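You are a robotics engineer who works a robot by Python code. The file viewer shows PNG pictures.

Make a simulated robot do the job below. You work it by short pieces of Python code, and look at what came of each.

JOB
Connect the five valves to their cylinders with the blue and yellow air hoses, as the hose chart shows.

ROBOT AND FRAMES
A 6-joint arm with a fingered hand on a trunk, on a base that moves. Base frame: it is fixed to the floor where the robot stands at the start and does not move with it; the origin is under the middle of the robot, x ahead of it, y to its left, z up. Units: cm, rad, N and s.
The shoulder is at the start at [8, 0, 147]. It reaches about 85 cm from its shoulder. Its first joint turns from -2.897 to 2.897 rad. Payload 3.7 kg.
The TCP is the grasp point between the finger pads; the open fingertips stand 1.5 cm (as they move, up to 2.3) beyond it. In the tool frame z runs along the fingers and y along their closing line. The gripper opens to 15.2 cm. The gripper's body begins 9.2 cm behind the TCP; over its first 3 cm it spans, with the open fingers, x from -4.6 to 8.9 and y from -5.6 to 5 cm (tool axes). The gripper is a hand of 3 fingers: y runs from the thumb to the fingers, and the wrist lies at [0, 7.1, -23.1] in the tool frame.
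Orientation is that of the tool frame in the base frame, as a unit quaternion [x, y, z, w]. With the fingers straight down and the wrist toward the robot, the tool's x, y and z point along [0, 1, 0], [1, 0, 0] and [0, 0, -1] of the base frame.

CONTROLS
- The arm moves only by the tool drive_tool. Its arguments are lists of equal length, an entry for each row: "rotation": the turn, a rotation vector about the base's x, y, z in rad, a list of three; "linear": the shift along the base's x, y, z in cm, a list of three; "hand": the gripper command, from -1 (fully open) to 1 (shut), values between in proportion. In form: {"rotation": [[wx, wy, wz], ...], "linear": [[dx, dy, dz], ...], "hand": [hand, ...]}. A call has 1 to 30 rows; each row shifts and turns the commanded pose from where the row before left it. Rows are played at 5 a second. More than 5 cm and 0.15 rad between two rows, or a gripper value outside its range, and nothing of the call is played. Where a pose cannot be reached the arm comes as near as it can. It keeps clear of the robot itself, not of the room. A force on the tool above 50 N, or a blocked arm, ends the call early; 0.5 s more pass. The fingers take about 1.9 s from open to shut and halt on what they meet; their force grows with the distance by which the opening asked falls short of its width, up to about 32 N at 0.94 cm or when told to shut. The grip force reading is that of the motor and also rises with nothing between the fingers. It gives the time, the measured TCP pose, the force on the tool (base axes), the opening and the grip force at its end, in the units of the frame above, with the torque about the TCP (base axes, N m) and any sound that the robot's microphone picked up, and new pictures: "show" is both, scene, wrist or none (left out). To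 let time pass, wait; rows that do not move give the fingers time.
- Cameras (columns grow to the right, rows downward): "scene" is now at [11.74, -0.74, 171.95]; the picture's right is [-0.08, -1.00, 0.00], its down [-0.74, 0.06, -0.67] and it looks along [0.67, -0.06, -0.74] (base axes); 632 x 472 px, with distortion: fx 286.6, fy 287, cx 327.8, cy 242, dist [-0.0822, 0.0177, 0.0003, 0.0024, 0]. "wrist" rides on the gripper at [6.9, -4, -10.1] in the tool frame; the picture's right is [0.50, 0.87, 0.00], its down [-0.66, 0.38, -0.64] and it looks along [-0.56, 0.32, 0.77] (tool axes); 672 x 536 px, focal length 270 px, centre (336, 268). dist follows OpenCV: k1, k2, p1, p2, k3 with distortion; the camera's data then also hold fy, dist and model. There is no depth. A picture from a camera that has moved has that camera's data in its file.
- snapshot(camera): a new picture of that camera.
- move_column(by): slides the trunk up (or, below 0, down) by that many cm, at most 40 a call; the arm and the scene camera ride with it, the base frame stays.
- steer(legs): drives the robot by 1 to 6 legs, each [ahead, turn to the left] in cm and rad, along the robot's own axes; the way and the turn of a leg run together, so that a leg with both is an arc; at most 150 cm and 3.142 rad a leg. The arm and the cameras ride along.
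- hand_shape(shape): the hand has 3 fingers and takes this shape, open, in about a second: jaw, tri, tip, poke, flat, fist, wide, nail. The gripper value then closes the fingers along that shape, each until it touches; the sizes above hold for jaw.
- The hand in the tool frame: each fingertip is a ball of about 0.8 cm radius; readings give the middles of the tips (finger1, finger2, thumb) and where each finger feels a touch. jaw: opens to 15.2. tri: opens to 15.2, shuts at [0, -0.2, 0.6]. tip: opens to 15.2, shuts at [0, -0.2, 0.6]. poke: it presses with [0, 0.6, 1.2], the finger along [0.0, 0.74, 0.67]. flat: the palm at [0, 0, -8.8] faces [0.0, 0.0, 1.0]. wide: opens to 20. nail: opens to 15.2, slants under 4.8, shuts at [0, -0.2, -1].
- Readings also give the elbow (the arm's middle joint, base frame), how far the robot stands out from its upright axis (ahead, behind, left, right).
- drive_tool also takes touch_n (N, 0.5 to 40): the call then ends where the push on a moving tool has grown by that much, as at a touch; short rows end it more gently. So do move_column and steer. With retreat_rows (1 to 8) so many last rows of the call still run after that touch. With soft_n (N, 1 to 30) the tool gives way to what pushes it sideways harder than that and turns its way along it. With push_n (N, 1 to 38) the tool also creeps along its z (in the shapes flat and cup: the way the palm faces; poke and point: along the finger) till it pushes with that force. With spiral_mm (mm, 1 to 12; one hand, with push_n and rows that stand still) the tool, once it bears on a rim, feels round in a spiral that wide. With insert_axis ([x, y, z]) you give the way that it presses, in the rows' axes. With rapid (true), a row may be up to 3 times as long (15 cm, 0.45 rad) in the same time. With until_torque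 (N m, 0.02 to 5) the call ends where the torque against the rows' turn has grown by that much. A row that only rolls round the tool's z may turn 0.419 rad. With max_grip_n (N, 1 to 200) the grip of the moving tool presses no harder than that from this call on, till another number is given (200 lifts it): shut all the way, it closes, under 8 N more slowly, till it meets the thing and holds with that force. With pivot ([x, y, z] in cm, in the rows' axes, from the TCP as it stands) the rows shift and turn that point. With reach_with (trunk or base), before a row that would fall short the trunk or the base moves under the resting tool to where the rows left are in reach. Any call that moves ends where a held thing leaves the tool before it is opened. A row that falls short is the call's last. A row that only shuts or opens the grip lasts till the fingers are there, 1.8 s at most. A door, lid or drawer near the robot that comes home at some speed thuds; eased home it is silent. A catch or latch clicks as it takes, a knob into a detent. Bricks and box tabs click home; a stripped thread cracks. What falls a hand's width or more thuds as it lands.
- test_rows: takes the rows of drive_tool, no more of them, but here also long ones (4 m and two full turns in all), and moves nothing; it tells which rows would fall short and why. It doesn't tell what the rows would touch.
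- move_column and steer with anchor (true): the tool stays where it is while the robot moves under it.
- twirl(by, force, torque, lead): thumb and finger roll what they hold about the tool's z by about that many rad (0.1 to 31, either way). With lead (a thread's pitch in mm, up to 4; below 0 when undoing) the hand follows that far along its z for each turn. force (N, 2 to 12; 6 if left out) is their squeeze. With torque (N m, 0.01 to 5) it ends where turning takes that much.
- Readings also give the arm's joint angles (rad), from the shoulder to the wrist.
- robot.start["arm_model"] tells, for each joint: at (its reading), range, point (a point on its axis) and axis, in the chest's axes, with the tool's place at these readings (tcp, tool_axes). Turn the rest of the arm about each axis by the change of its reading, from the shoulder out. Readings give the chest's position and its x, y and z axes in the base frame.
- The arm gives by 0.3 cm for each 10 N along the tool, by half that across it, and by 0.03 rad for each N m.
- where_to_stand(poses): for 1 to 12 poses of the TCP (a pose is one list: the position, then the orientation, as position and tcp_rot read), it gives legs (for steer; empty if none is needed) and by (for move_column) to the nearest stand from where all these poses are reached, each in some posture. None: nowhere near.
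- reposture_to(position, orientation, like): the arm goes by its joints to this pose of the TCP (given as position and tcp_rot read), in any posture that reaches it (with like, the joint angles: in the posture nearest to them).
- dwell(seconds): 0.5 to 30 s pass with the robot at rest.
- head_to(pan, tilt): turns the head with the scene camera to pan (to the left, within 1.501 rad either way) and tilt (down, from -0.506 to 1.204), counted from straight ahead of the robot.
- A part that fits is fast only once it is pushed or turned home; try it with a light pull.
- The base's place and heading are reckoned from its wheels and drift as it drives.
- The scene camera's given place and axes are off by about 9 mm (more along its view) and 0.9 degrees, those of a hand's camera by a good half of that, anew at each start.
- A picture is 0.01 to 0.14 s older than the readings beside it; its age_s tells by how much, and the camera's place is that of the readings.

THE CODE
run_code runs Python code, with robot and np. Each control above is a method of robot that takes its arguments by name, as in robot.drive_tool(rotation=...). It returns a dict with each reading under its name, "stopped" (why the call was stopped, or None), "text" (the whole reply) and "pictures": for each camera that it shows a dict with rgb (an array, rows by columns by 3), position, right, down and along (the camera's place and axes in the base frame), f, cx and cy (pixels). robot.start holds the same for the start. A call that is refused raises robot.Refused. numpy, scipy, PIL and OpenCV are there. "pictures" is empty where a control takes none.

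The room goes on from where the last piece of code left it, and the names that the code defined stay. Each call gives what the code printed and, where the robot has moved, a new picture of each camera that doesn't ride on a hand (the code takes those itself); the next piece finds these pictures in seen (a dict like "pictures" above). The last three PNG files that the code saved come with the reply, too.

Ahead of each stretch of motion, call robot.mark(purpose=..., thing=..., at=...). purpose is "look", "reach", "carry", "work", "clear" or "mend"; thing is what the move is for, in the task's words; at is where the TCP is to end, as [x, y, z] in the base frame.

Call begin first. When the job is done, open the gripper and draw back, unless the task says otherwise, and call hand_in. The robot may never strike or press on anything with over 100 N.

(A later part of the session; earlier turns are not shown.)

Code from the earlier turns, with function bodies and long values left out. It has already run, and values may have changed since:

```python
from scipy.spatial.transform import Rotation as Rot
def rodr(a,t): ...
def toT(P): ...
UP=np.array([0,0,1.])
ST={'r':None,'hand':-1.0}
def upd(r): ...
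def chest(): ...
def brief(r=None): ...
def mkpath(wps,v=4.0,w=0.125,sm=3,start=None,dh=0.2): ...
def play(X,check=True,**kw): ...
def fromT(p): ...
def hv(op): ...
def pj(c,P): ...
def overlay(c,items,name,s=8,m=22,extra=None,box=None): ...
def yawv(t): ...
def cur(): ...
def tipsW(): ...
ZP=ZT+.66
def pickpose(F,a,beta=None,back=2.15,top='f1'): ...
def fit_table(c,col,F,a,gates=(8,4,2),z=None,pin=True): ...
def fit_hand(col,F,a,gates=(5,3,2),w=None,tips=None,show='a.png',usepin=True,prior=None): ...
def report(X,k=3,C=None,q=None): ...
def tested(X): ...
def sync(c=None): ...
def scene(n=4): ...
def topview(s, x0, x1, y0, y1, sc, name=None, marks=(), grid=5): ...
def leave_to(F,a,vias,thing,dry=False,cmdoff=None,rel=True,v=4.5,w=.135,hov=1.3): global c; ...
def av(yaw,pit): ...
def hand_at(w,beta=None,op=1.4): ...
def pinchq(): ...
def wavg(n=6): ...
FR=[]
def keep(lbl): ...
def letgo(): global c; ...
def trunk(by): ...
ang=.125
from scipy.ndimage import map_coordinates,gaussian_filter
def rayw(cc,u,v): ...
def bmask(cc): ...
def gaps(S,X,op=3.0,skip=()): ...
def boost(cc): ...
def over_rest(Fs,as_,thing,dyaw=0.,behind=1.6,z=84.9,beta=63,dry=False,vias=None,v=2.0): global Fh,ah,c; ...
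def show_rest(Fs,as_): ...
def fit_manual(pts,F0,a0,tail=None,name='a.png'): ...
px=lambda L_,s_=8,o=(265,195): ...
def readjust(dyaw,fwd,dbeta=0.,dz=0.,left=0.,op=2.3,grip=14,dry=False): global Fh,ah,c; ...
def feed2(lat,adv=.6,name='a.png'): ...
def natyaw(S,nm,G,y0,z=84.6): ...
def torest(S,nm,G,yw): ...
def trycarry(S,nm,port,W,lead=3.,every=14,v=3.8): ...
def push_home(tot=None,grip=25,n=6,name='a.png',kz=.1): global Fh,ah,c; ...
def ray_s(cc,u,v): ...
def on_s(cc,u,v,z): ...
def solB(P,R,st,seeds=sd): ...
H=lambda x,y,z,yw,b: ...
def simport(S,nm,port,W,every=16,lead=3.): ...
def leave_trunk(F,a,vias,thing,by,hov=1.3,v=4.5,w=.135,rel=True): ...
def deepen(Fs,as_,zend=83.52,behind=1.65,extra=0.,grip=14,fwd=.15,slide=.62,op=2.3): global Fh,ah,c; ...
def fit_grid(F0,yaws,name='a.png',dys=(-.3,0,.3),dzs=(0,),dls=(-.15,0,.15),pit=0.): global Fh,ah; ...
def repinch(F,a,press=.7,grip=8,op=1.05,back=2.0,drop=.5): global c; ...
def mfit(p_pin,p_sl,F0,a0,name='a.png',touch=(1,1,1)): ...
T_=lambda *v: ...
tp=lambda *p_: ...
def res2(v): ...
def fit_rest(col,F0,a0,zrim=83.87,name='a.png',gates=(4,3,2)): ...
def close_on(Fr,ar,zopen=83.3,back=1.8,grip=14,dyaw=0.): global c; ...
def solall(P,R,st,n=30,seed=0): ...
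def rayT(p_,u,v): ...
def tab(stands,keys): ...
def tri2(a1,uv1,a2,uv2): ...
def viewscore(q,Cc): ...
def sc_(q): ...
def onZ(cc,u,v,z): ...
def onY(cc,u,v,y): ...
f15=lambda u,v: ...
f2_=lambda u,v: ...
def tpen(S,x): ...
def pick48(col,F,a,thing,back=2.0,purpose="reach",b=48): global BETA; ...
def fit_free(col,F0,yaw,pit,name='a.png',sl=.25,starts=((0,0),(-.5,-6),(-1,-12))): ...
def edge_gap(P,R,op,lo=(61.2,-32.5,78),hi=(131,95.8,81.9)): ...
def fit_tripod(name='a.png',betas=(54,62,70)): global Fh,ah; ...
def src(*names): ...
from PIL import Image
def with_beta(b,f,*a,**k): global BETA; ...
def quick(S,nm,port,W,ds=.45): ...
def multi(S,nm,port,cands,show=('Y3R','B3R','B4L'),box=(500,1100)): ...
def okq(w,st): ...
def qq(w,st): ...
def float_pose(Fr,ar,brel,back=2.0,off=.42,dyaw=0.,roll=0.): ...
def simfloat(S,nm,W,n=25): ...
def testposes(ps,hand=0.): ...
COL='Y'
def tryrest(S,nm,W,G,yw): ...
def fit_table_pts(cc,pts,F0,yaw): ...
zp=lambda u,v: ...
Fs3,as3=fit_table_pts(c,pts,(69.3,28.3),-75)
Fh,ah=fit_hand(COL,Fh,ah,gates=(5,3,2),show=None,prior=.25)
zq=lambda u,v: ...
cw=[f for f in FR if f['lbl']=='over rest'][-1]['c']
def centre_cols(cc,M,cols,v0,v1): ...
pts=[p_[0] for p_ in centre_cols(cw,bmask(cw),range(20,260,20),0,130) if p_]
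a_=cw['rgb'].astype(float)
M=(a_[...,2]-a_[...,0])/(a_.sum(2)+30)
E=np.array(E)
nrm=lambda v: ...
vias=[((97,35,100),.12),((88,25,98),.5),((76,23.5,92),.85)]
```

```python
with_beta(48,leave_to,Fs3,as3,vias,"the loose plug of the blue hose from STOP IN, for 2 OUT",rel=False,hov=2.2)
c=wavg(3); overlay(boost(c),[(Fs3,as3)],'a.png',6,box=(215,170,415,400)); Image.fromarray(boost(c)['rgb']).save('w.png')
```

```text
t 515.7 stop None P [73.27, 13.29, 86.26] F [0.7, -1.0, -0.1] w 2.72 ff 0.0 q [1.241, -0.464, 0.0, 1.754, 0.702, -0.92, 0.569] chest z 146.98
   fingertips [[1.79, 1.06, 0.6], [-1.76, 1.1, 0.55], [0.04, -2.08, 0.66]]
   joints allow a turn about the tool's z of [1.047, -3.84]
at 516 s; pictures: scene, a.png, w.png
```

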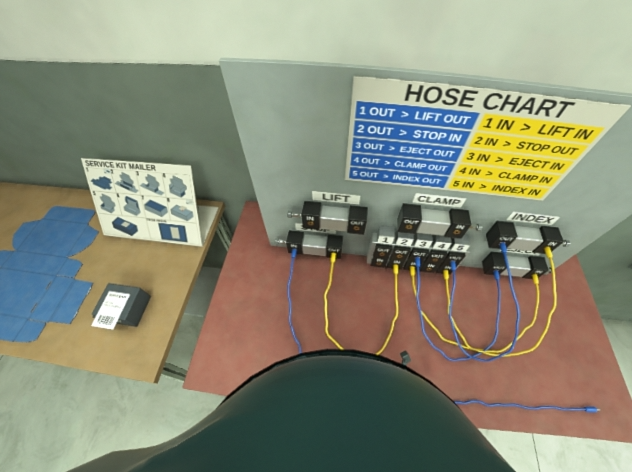

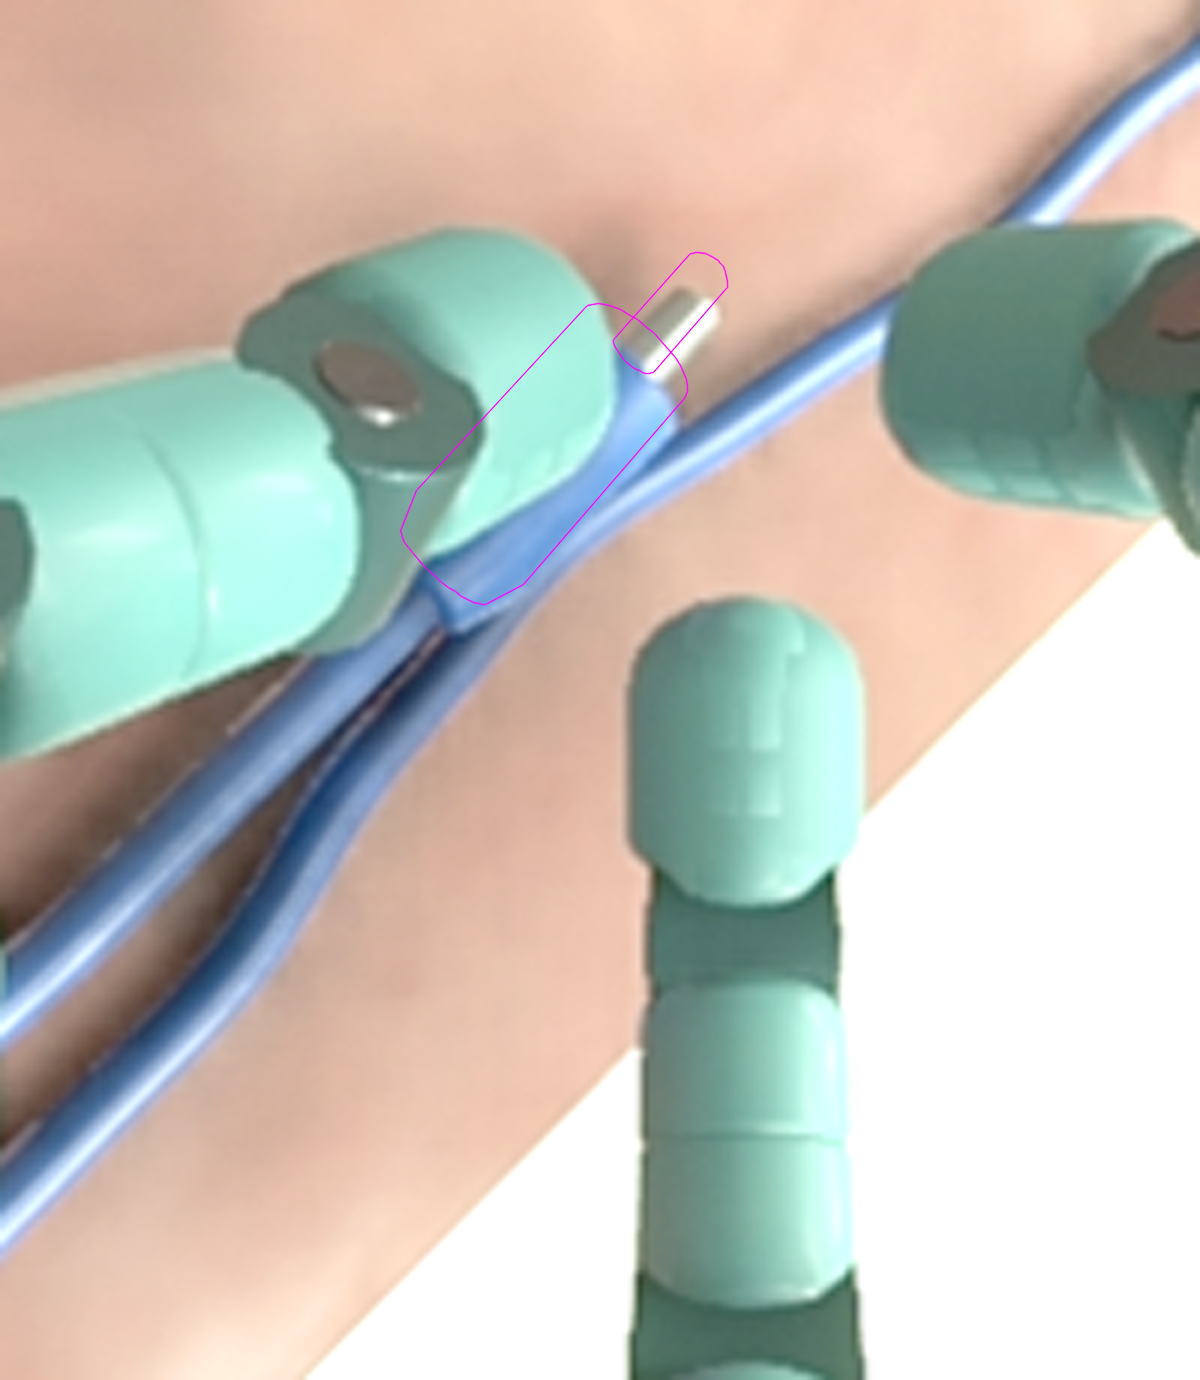

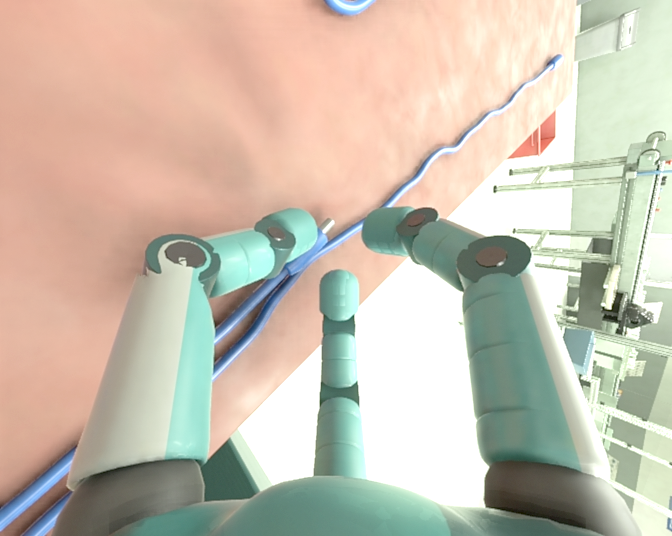

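```python
zp=lambda u,v:(215+u/6-.5,170+v/6-.5)
pts=[zp(*p_) for p_ in ((618,358),(660,388),(680,420),(640,468),(455,632),(490,618),(432,595))]
Fs4,as4=fit_table_pts(c,pts,(68.4,27.9),-78)
l_=np.cross(UP,as4); G=Fs4-1.8*as4; P,R=cur(); f2=np.array([-1.8,1.05,.6])
def by_f2(pt,z,dyaw):
    R_=with_beta(48,pickpose,Fs4,rodr(UP,np.radians(dyaw))@as4)[1]; p_=pt.copy(); p_[2]=z; return p_-R_@f2,R_
W=[(*by_f2(G-1.35*l_,84.1,0),None,.8),(*by_f2(G-1.25*l_,83.42,0),None,.5),(*by_f2(G+.2*l_+.1*as4,83.3,3),None,.7),(*by_f2(G+1.4*l_+.2*as4,83.1,8),None,.8),(*by_f2(G+3.0*l_+.1*as4,83.05,14),None,.8)]
X=mkpath(W,sm=2,w=.1); report(X,1)
robot.mark(purpose="mend",thing="the blue plug for 2 OUT: nudge it clear of the hose beside it",at=X[-1,:3].tolist())
r=play(tested(X)); brief(); c=wavg(3); print('tips',toT(tipsW()).round(2).tolist())
overlay(boost(c),[],'a.png',6,box=(215,170,415,400))
```

```text
[68.35 27.85] -80.5 [-1.9 -0.6  0.2 -0.3  0.5 -0.5 -2.4]
[[ 1.24 -0.47  1.76  0.7  -0.92  0.57  0.   68.38 29.67 86.3  29.91  2.32]
 [ 1.22 -0.46  1.74  0.69 -0.89  0.6   0.   68.44 29.59 85.94 29.73  1.96]
 [ 1.18 -0.45  1.71  0.69 -0.83  0.64  0.   68.54 29.49 85.3  29.47  1.32]
 [ 1.16 -0.44  1.68  0.69 -0.81  0.65  0.   68.64 29.47 84.8  29.33  0.82]
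 [ 1.15 -0.44  1.67  0.69 -0.8   0.64  0.   69.02 29.53 84.56 29.04  0.58]
 [ 1.13 -0.43  1.67  0.69 -0.8   0.64  0.   69.66 29.64 84.51 28.55  0.52]
 [ 1.12 -0.42  1.66  0.7  -0.82  0.61  0.   70.33 29.76 84.42 28.11  0.44]
 [ 1.13 -0.41  1.65  0.72 -0.85  0.56  0.   71.04 29.92 84.32 27.75  0.34]
 [ 1.13 -0.4   1.64  0.73 -0.89  0.51  0.   71.74 30.13 84.25 27.41  0.27]
 [ 1.13 -0.4   1.63  0.74 -0.92  0.47  0.   72.44 30.39 84.23 27.07  0.25]
 [ 1.13 -0.39  1.63  0.75 -0.93  0.45  0.   72.79 30.51 84.22 26.9   0.24]
 [ 1.13 -0.39  1.63  0.75 -0.93  0.45  0.   72.79 30.51 84.22 26.9   0.24]]
t 517.9 stop None P [77.58, 13.1, 84.5] F [-3.2, -0.9, 6.5] w 2.68 ff 0.2 q [1.131, -0.394, 0.0, 1.639, 0.737, -0.939, 0.456] chest z 147.14
   fingertips [[1.79, 1.06, 0.6], [-1.83, 1.01, 0.67], [0.04, -2.08, 0.66]]
   touch [None, [-1.71, 0.26, 0.94], None]
   joints allow a turn about the tool's z of [1.222, -4.538]
tips [[73.26, 28.72, 85.62], [70.81, 29.89, 83.23], [74.13, 31.3, 83.27]]
at 518 s; pictures: scene, a.png
```

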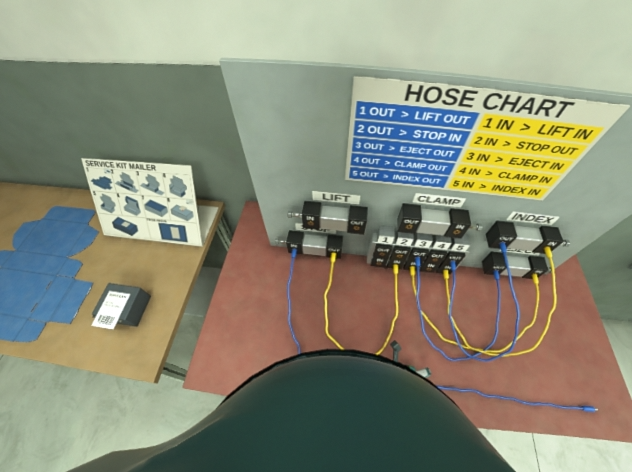

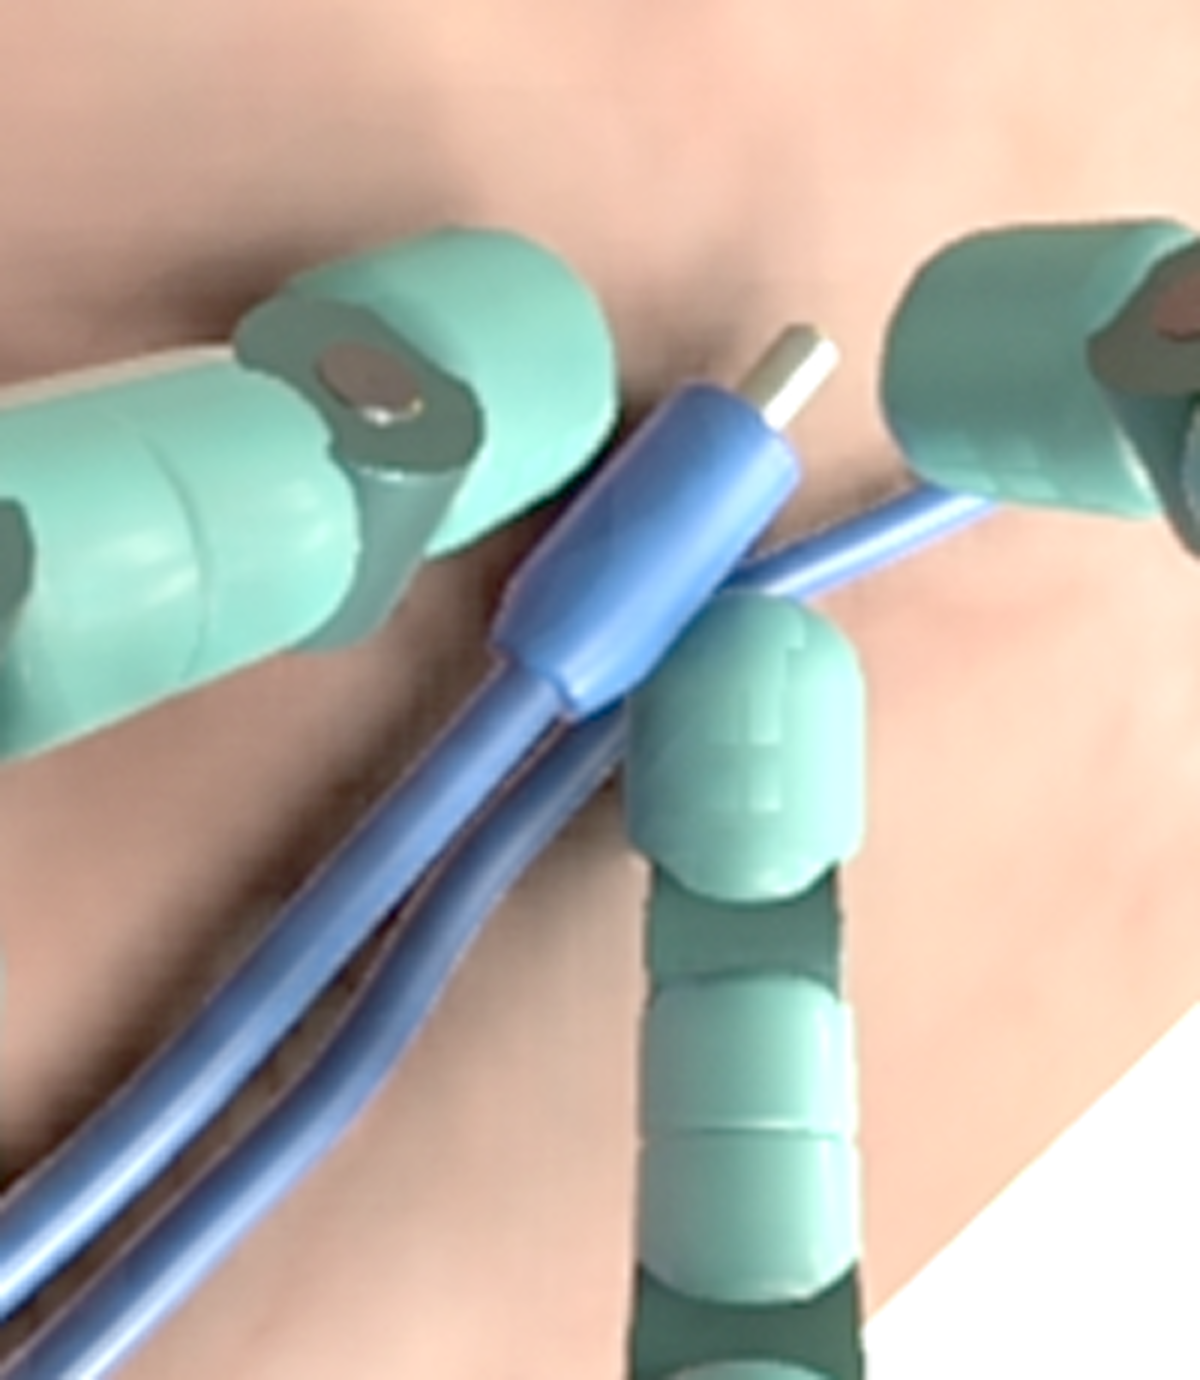

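```python
Fs5,as5,q,e=fit_table(c,'B',fromT([72.8,28.6,ZP]),yawv(np.radians(-66)),gates=(14,9,5,3,2)); print(toT(Fs5),ang(toT(as5)),e)
P,R=cur(); l_=np.cross(UP,as5); Pc=X[-1,:3].copy(); Rc=Rot.from_quat(X[-1,3:7]).as_matrix()
W=[(Pc+.55*UP,Rc,None,.3),(Pc+.55*UP+2.0*l_,rodr(UP,np.radians(4))@Rc,None,.7),(Pc+.4*UP+3.1*l_-.15*as5,rodr(UP,np.radians(7))@Rc,None,.7)]
X=mkpath(W,sm=1,w=.1,start=(Pc,Rc))
robot.mark(purpose="mend",thing="the blue plug for 2 OUT: nudge it clear of the hose beside it",at=X[-1,:3].tolist())
r=play(tested(X)); brief(); c=wavg(3); print('tips',toT(tipsW()).round(2).tolist())
overlay(boost(c),[],'a.png',6,box=(215,170,415,400)); Image.fromarray(boost(c)['rgb']).save('w.png')
```

```text
[72.59 28.8  82.56] [-66.26   0.  ] 0.6395338175273763
t 519.7 stop None P [80.72, 13.79, 84.67] F [0.8, -0.2, -0.4] w 2.71 ff 0.0 q [1.045, -0.375, 0.0, 1.639, 0.742, -0.979, 0.438] chest z 147.05
   fingertips [[1.79, 1.06, 0.6], [-1.83, 1.1, 0.59], [0.04, -2.08, 0.66]]
   touch [None, [-1.74, 0.25, 0.88], None]
   joints allow a turn about the tool's z of [1.222, -4.538]
tips [[76.38, 30.26, 85.86], [73.73, 31.12, 83.55], [76.93, 32.94, 83.53]]
at 520 s; pictures: scene, a.png, w.png
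```

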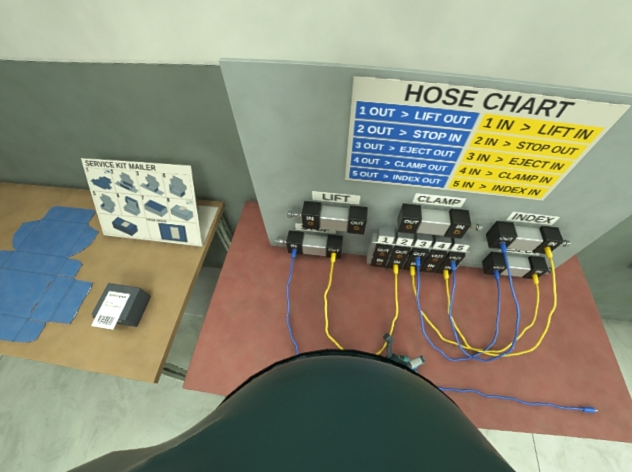

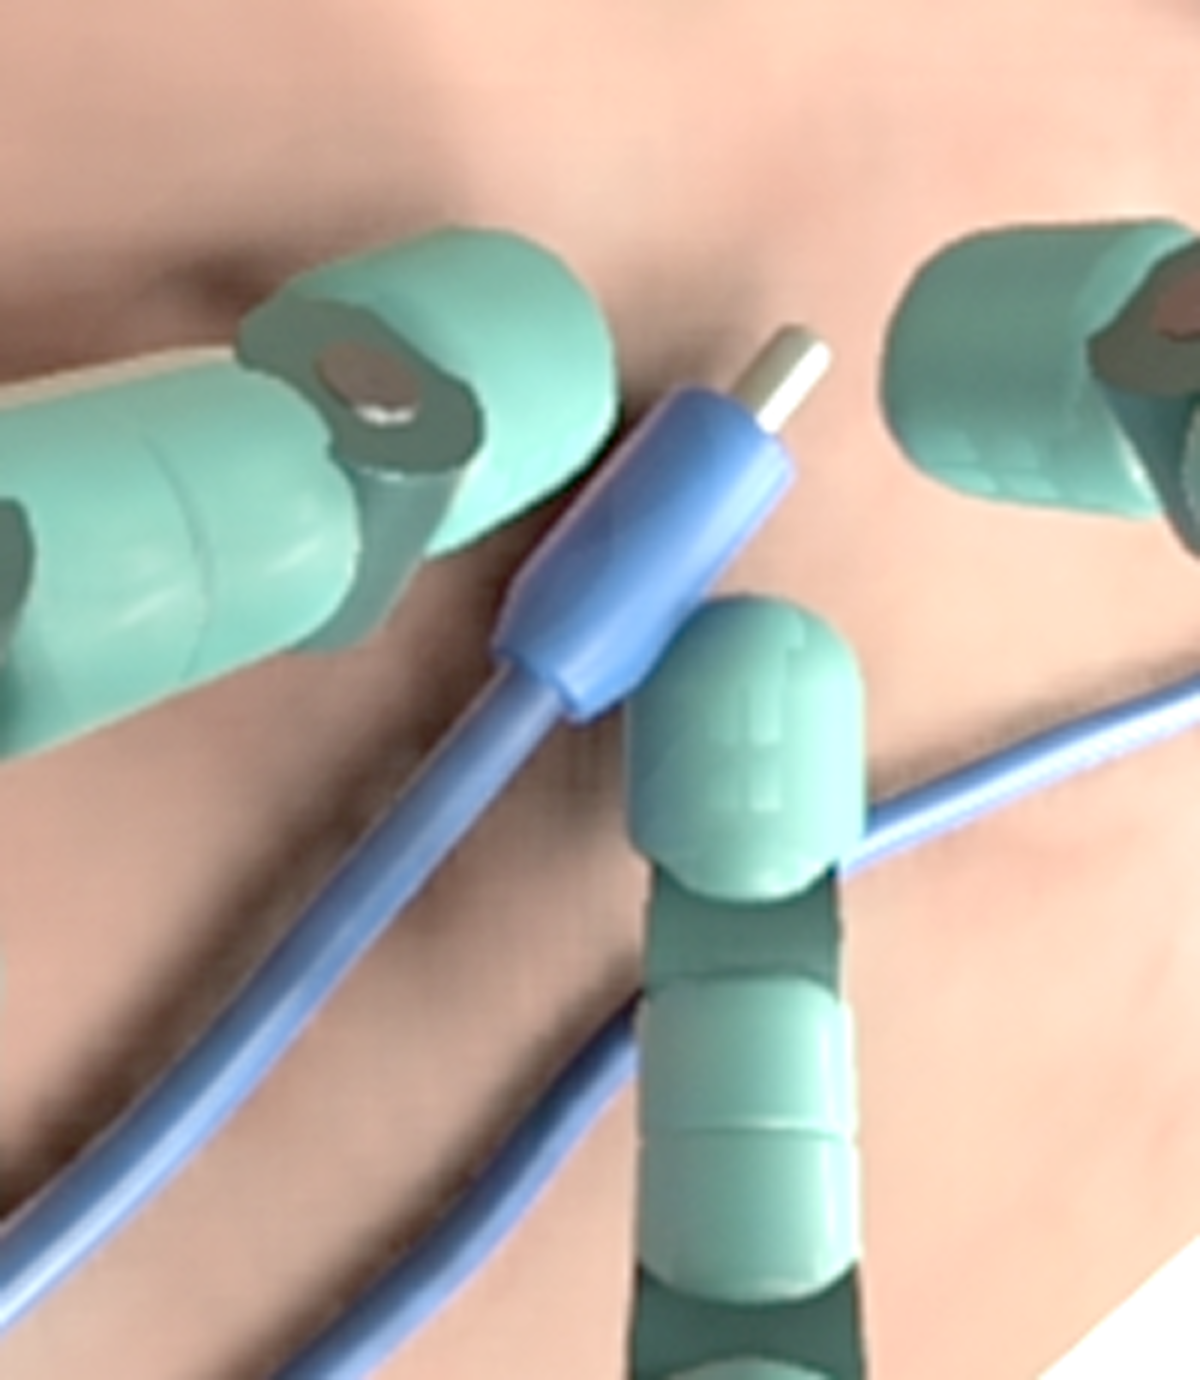

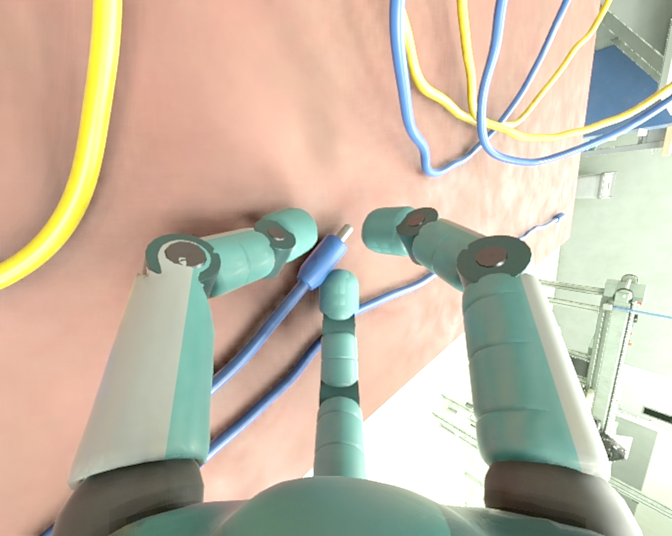

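```python
cside=c
F,a,q,e=fit_table(c,'B',fromT([75.6,30.2,ZP]),yawv(np.radians(-58)),gates=(14,9,5,3,2)); print(toT(F),ang(toT(a)),e)
G=tipsW()[1:].mean(0); l_=np.cross(UP,a); print('left',(F-G)@l_,'back',(F-G)@a)
print('B4',[onZ(c,*p_,82.21).round(1).tolist() for p_ in ((432,277),(365,308),(318,344),(280,387),(215,450))])
# triangulate the valve-3 blue hose between the two wrist views
Mb=bmask(cside); rows_=[]
for v in range(4,150,6):
    m=Mb[v,380:440]>.5; j=np.flatnonzero(np.diff(np.r_[0,m,0]))
    if len(j): rows_.append((380+(j[0]+j[1]-1)/2,v))
rows_=np.array(rows_); B1pts=[]
for k in range(3,len(E)-3,6):
    o_,d_=rayT(cw,E[k,0],E[k,1:].mean()); zs=np.arange(81.8,86,.02); Q=np.array([o_+d_*(z-o_[2])/d_[2] for z in zs]); uv=pj(cside,np.array([fromT(p_) for p_ in Q]))
    err=uv[:,0]-np.interp(uv[:,1],rows_[:,1],rows_[:,0]); i=np.abs(err).argmin(); B1pts.append(Q[i]); print(Q[i].round(2),uv[i].round(0),err[i].round(1))
pick48('B',F+.2*l_,a,"the loose plug of the blue hose from STOP IN, for 2 OUT",back=2.0)
P,R=cur(); print('world',toT(P+R@Fh),ang(toT(R@ah)))
```

```text
[75.64 30.16 82.56] [-57.42   0.  ] 0.5446600545421174
left -0.7422719156479545 back 1.7458494459053089
B4 [[70.4, 20.4, 82.2], [70.8, 28.3, 82.2], [70.2, 32.2, 82.2], [69.0, 34.9, 82.2], [67.9, 38.6, 82.2]]
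[81.48 25.76 84.42] [408. 118.] 0.1
[81.16 25.41 84.28] [410. 125.] 0.1
[80.82 25.03 84.22] [414. 132.] -0.0
[80.5  24.55 84.16] [418. 139.] 0.1
[80.28 23.83 83.88] [421. 144.] -0.0
[80.02 22.93 83.46] [423. 149.] -0.0
[79.51 21.91 82.78] [424. 159.] 0.0
[78.79 20.64 81.94] [424. 170.] 0.1
t 521.7 stop None P [80.05, 14.03, 83.71] F [1.2, 1.9, 11.8] w 2.17 ff 7.5 q [1.117, -0.365, 0.0, 1.585, 0.778, -1.014, 0.314] chest z 147.16
   mean force [0.05, 1.46, 10.69]
   fingertips [[0.8, 0.55, 0.06], [-1.17, 0.69, 0.35], [0.01, -1.47, 0.42]]
   touch [None, [-1.02, 0.25, 0.5], [-0.33, -1.19, 0.79]]
   joints allow a turn about the tool's z of [1.571, -4.363]
tips [[75.11, 31.27, 84.4], [73.71, 31.41, 82.98], [75.79, 32.72, 82.89]]
inhand F [0.33 0.21 1.98] a [0.53 0.35 0.77] beta 50.6 lat -1.9 d [1.67 1.24 1.24] back [1.12 1.89 1.96] n 52 34 rms 0.35
d23 2.46 offset(touch) -0.26 offset(fit) -0.17 top 0.97 False
world [75.72 30.42 82.69] [-59.2   -2.33]
at 522 s; pictures: scene, c.png
```

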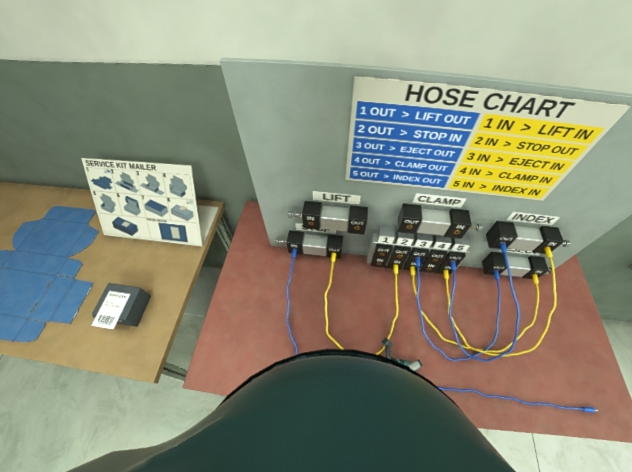

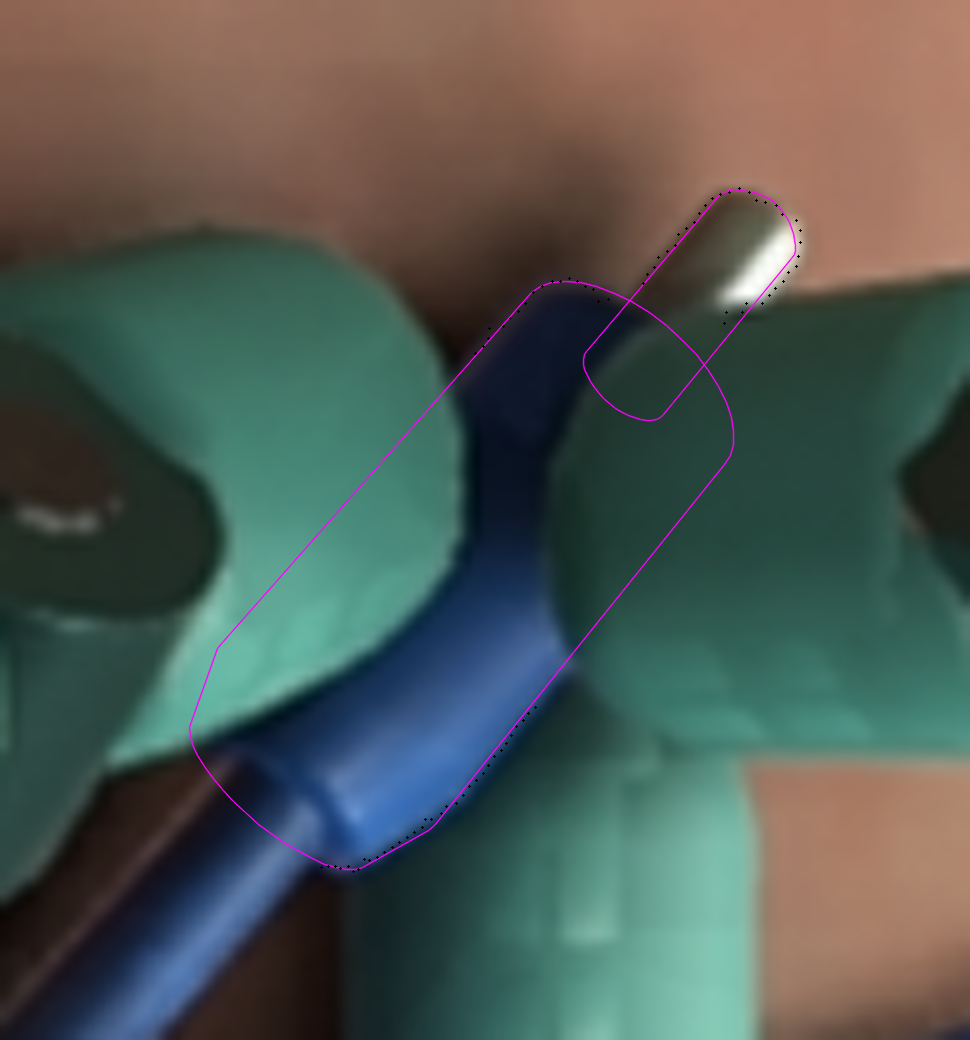

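```python
s=scene(); Ms=bmask(s)
def line_rows(cc,M,u0,u1,vs):
    out=[]
    for v in vs:
        m=M[v,u0:u1]>.5; j=np.flatnonzero(np.diff(np.r_[0,m,0]))
        if len(j): out.append((u0+(j[0]+j[1]-1)/2,v))
    return np.array(out)
rw_=line_rows(c,bmask(c),360,450,range(2,165,8)); B1pts=[]
for u,v in rw_:
    o_,d_=rayT(c,u,v); zs=np.arange(81.8,88,.03); Q=np.array([o_+d_*(z-o_[2])/d_[2] for z in zs]); uv=pj(s,np.array([fromT(p_) for p_ in Q]))
    m=map_coordinates(Ms,[uv[:,1],uv[:,0]],order=1); j=np.flatnonzero(np.diff(np.r_[0,m>.5*max(m.max(),.2),0]))
    sel=[Q[(a_+b_-1)//2].round(1).tolist() for a_,b_ in zip(j[::2],j[1::2])]; print((u,v),sel)
Image.fromarray(boost(c)['rgb']).save('w.png'); topview(s,65,100,10,50,25,'b.png')
```

```text
(np.float64(420.5), np.float64(2.0)) [[84.3, 28.1, 85.7]]
(np.float64(420.5), np.float64(10.0)) [[84.2, 27.9, 85.6]]
(np.float64(420.0), np.float64(18.0)) [[84.0, 27.9, 85.5]]
(np.float64(420.0), np.float64(26.0)) [[83.8, 27.6, 85.3]]
(np.float64(420.5), np.float64(34.0)) [[83.6, 27.5, 85.3]]
(np.float64(421.0), np.float64(42.0)) [[83.4, 27.3, 85.2]]
(np.float64(421.5), np.float64(50.0)) [[83.2, 27.2, 85.1]]
(np.float64(422.0), np.float64(58.0)) [[83.0, 26.9, 85.0]]
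(np.float64(422.5), np.float64(66.0)) [[82.8, 26.7, 84.8]]
(np.float64(423.5), np.float64(74.0)) [[82.5, 26.4, 84.7]]
(np.float64(424.0), np.float64(82.0)) [[82.3, 26.2, 84.6]]
(np.float64(424.5), np.float64(90.0)) [[82.0, 25.9, 84.4]]
(np.float64(425.0), np.float64(98.0)) [[81.8, 25.6, 84.2]]
(np.float64(425.5), np.float64(106.0)) [[81.5, 25.2, 84.0]]
(np.float64(427.0), np.float64(114.0)) [[81.2, 24.7, 83.8]]
(np.float64(429.5), np.float64(122.0)) [[80.9, 23.9, 83.5]]
(np.float64(434.0), np.float64(130.0)) [[80.6, 23.2, 83.3]]
(np.float64(437.5), np.float64(138.0)) [[80.2, 22.6, 83.2]]
(np.float64(439.0), np.float64(146.0)) [[79.8, 22.2, 83.1]]
(np.float64(438.5), np.float64(154.0)) [[79.4, 21.5, 82.6]]
(np.float64(440.0), np.float64(162.0)) [[78.9, 20.7, 82.3]]
at 522 s; pictures: w.png, b.png
```

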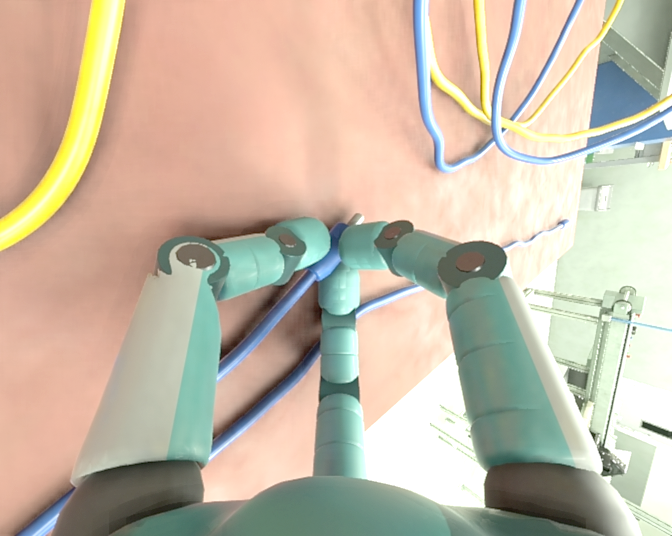

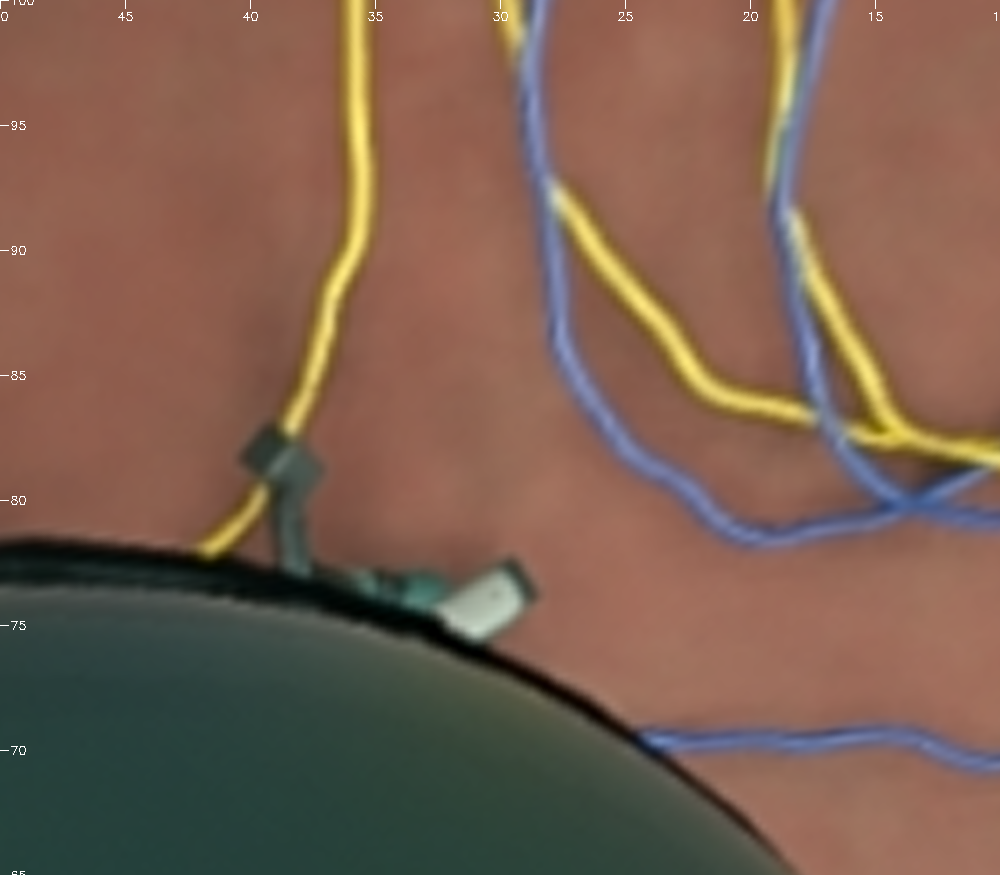

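```python
XC=np.array([82.2,26.1,84.5]); yw=-43; aa=av(yw,0); G=XC-1.35*aa
P,R=cur(); print(toT(P+R@(Fh-2*ah)))
def hp2(w,beta):   # hand pose with the hand's tilt given, for the plug's pinch point
    R_=hand_at(np.array(w,float),beta=np.radians(beta))[1]; return fromT(np.array(w[:3],float))-R_@(Fh-2*ah),R_
W=[(P+1.5*UP,R,None,.7),(*hp2((78,29.8,85.6,-50,0),54),None,1.6),(*hp2((G[0],G[1],85.5,yw,0),57),None,1.3),(*hp2((G[0],G[1],84.3,yw,0),57),None,.5)]
X=mkpath(W,w=.1,sm=2,start=(P-.3*UP,R)); report(X,2)
robot.mark(purpose="carry",thing="the blue plug for 2 OUT, across a raised hose as a rest for a deeper grip",at=X[-1,:3].tolist())
r=play(tested(X)); brief(); c=wavg(4)
Fh,ah=fit_hand(COL,Fh,ah,gates=(5,3,2),show=None,prior=.25); pinchq(); keep('over rest'); P,R=cur(); print('world',toT(P+R@Fh),ang(toT(R@ah)))
overlay(boost(c),[(P+R@Fh,R@ah)],'a.png',6,box=(245,120,415,340)); Image.fromarray(boost(c)['rgb']).save('w.png')
```

```text
[74.7  32.13 82.77]
[[ 1.12 -0.36  1.56  0.78 -1.    0.3   0.   74.8  31.89 83.41 26.2  -0.28]
 [ 1.12 -0.37  1.62  0.77 -1.03  0.33  0.   74.8  31.89 84.45 26.2   0.75]
 [ 1.12 -0.36  1.64  0.78 -1.07  0.3   0.   75.89 31.14 85.67 25.68  1.97]
 [ 1.13 -0.29  1.58  0.82 -1.1   0.17  0.   78.26 29.46 86.49 24.56  2.8 ]
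 [ 1.14 -0.21  1.49  0.85 -1.13  0.08  0.   80.24 27.79 86.51 23.54  2.82]
 [ 1.14 -0.16  1.42  0.87 -1.14  0.01  0.   81.27 26.91 86.01 23.01  2.33]
 [ 1.14 -0.15  1.38  0.88 -1.12 -0.02  0.   81.27 26.91 85.28 23.01  1.59]
 [ 1.14 -0.15  1.38  0.88 -1.12 -0.02  0.   81.27 26.91 85.28 23.01  1.59]]
t 524.5 stop None P [85.04, 7.72, 85.1] F [-0.3, -0.6, 0.2] w 1.87 ff 3.7 q [1.145, -0.152, 0.0, 1.381, 0.876, -1.121, -0.01] chest z 147.2
   fingertips [[1.12, 0.63, 0.43], [-1.24, 0.76, 0.53], [-0.06, -1.61, 0.51]]
   touch [None, [-0.98, 0.11, 0.71], [-0.4, -1.13, 0.62]]
   joints allow a turn about the tool's z of [1.92, -3.84]
inhand F [0.22 0.18 2.3 ] a [0.53 0.35 0.78] beta 51.0 lat -2.2 d [1.95 1.35 1.35] back [0.82 1.94 2.16] n 65 28 rms 0.37
d23 2.65 offset(touch) -0.15 offset(fit) -0.29 top 1.29 False
world [82.5  25.37 84.1 ] [-45.54   5.71]
at 524 s; pictures: scene, a.png, w.png
```

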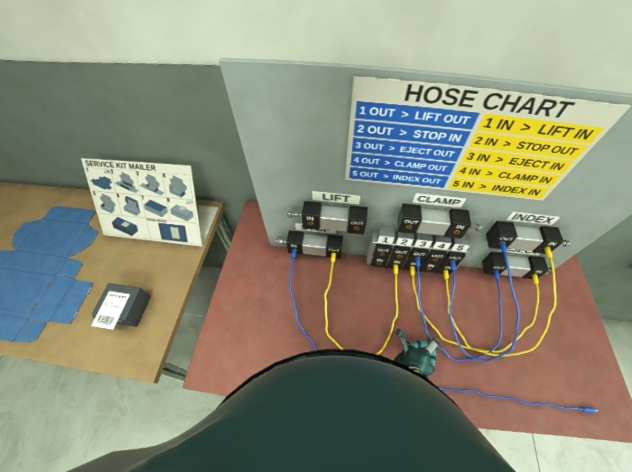

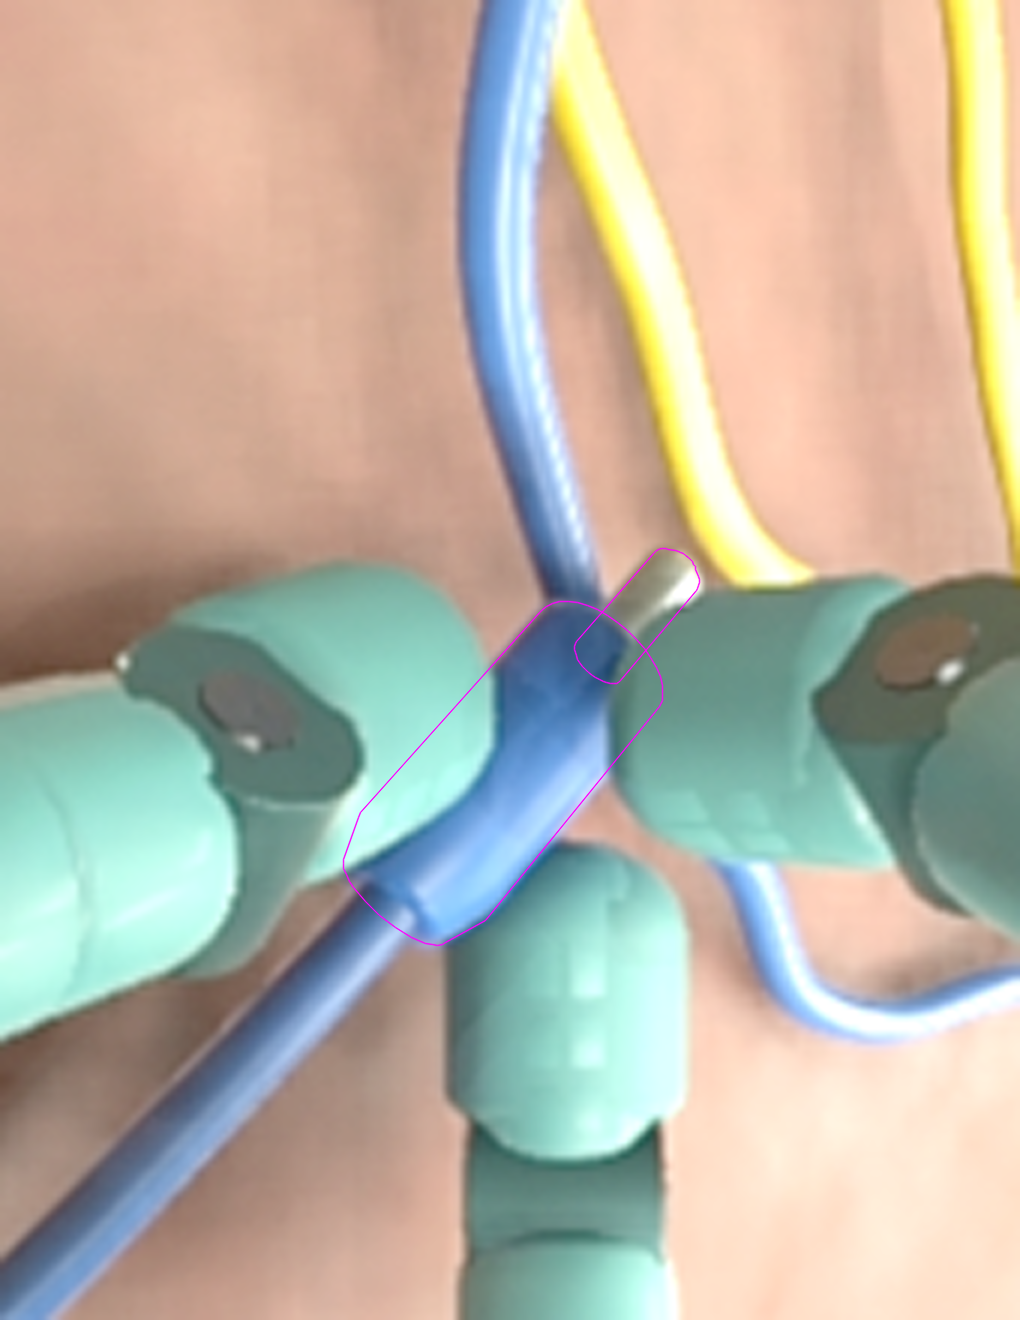

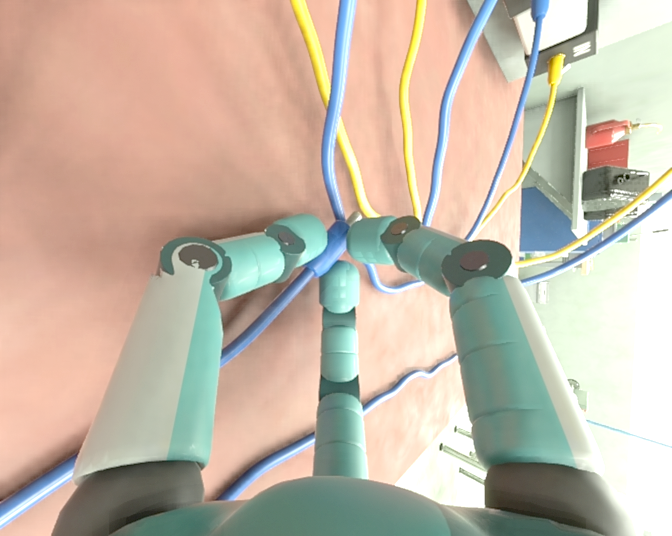

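```python
Fw,aw=P+R@Fh,R@ah; l_=np.cross(UP,aw); l_/=np.linalg.norm(l_); u_=np.cross(aw,l_)
ex_=[]
for b in (-.5,0,.5,1.,1.5):
    p_=Fw-b*aw-.96*u_; print(b,pj(c,p_)[0].round(1),toT(p_).round(2)); ex_.append([p_])
print(line_rows(c,bmask(c),320,360,range(170,222,6)).tolist(), line_rows(c,bmask(c),360,385,range(264,285,4)).tolist())
overlay(boost(c),[],'a.png',8,box=(295,180,400,300),extra=ex_)
```

```text
-0.5 [337.3 223.8] [82.91 24.94 83.19]
0 [332.1 229.7] [82.56 25.3  83.14]
0.5 [326.7 235.9] [82.21 25.65 83.09]
1.0 [321.1 242.2] [81.87 26.01 83.04]
1.5 [315.4 248.6] [81.52 26.36 82.99]
[[328.5, 170.0], [329.0, 176.0], [330.0, 182.0], [332.0, 188.0], [333.5, 194.0], [335.5, 200.0], [337.0, 206.0], [339.0, 212.0], [342.0, 218.0]] [[369.0, 264.0], [371.0, 268.0], [372.0, 272.0], [373.5, 276.0], [375.0, 280.0], [378.0, 284.0]]
at 524 s; pictures: a.png
```

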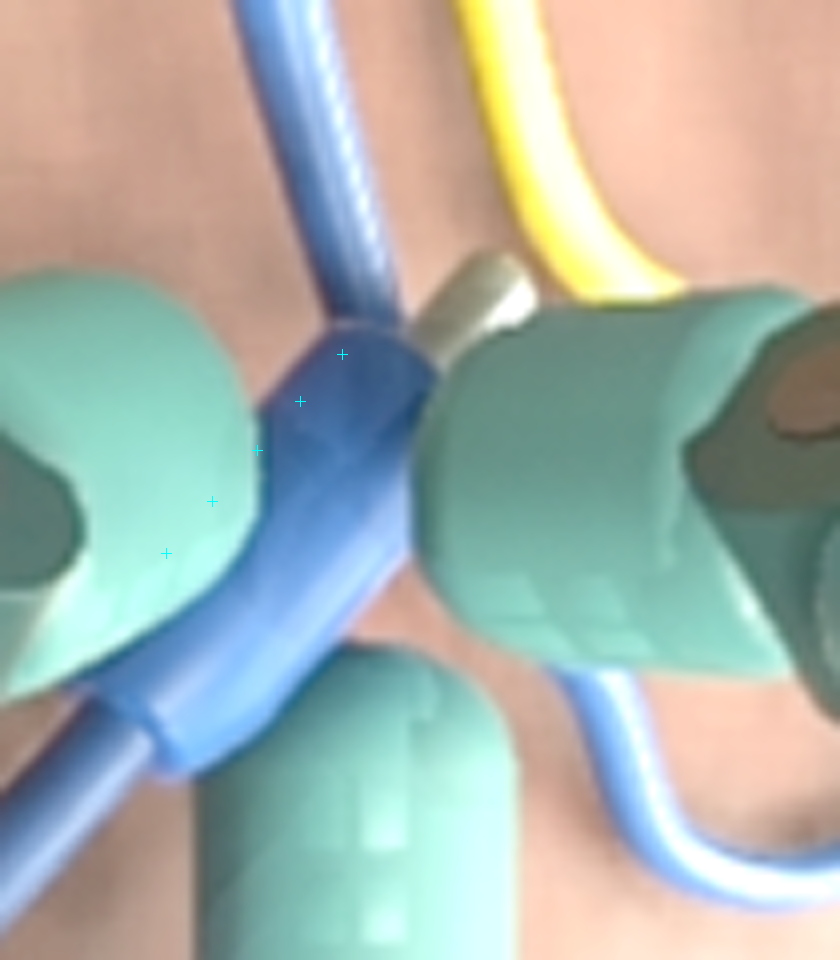

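```python
ah_=fromT(av(-45,0))
robot.mark(purpose="work",thing="the blue plug for 2 OUT: deeper grip on its rest",at=(P-.7*UP).tolist())
lin=[(.25*ah_).tolist(),[0,0,-.1],[0,0,-.2],[0,0,-.15],[0,0,0]]
r=upd(robot.drive_tool(rotation=[[0,0,0]]*5,linear=lin,hand=[ST['hand']]+[hv(2.35)]*4)); ST['hand']=hv(2.35); brief(); c=wavg(4)
print('tips',toT(tipsW()).round(2).tolist())
Fr,ar=fit_free('B',Fw+.2*ah_,-45.5,5,sl=.25,starts=((0,0),(.3,2),(-.4,-3)))
```

```text
t 525.9 stop None P [85.18, 7.48, 84.77] F [0.1, 0.1, 1.0] w 2.39 ff 0.1 q [1.134, -0.14, 0.0, 1.353, 0.881, -1.103, -0.016] chest z 147.2
   fingertips [[1.37, 0.8, 0.4], [-1.64, 0.96, 0.64], [-0.05, -1.89, 0.65]]
   joints allow a turn about the tool's z of [1.92, -3.84]
tips [[82.16, 25.9, 85.84], [80.17, 25.52, 83.6], [82.39, 27.9, 83.55]]
plug [82.52 24.86 83.77] [-46.92  13.64] left -0.36 up -0.33 back 2.18 beta 43.0 73 102
at 526 s; pictures: scene, a.png
```

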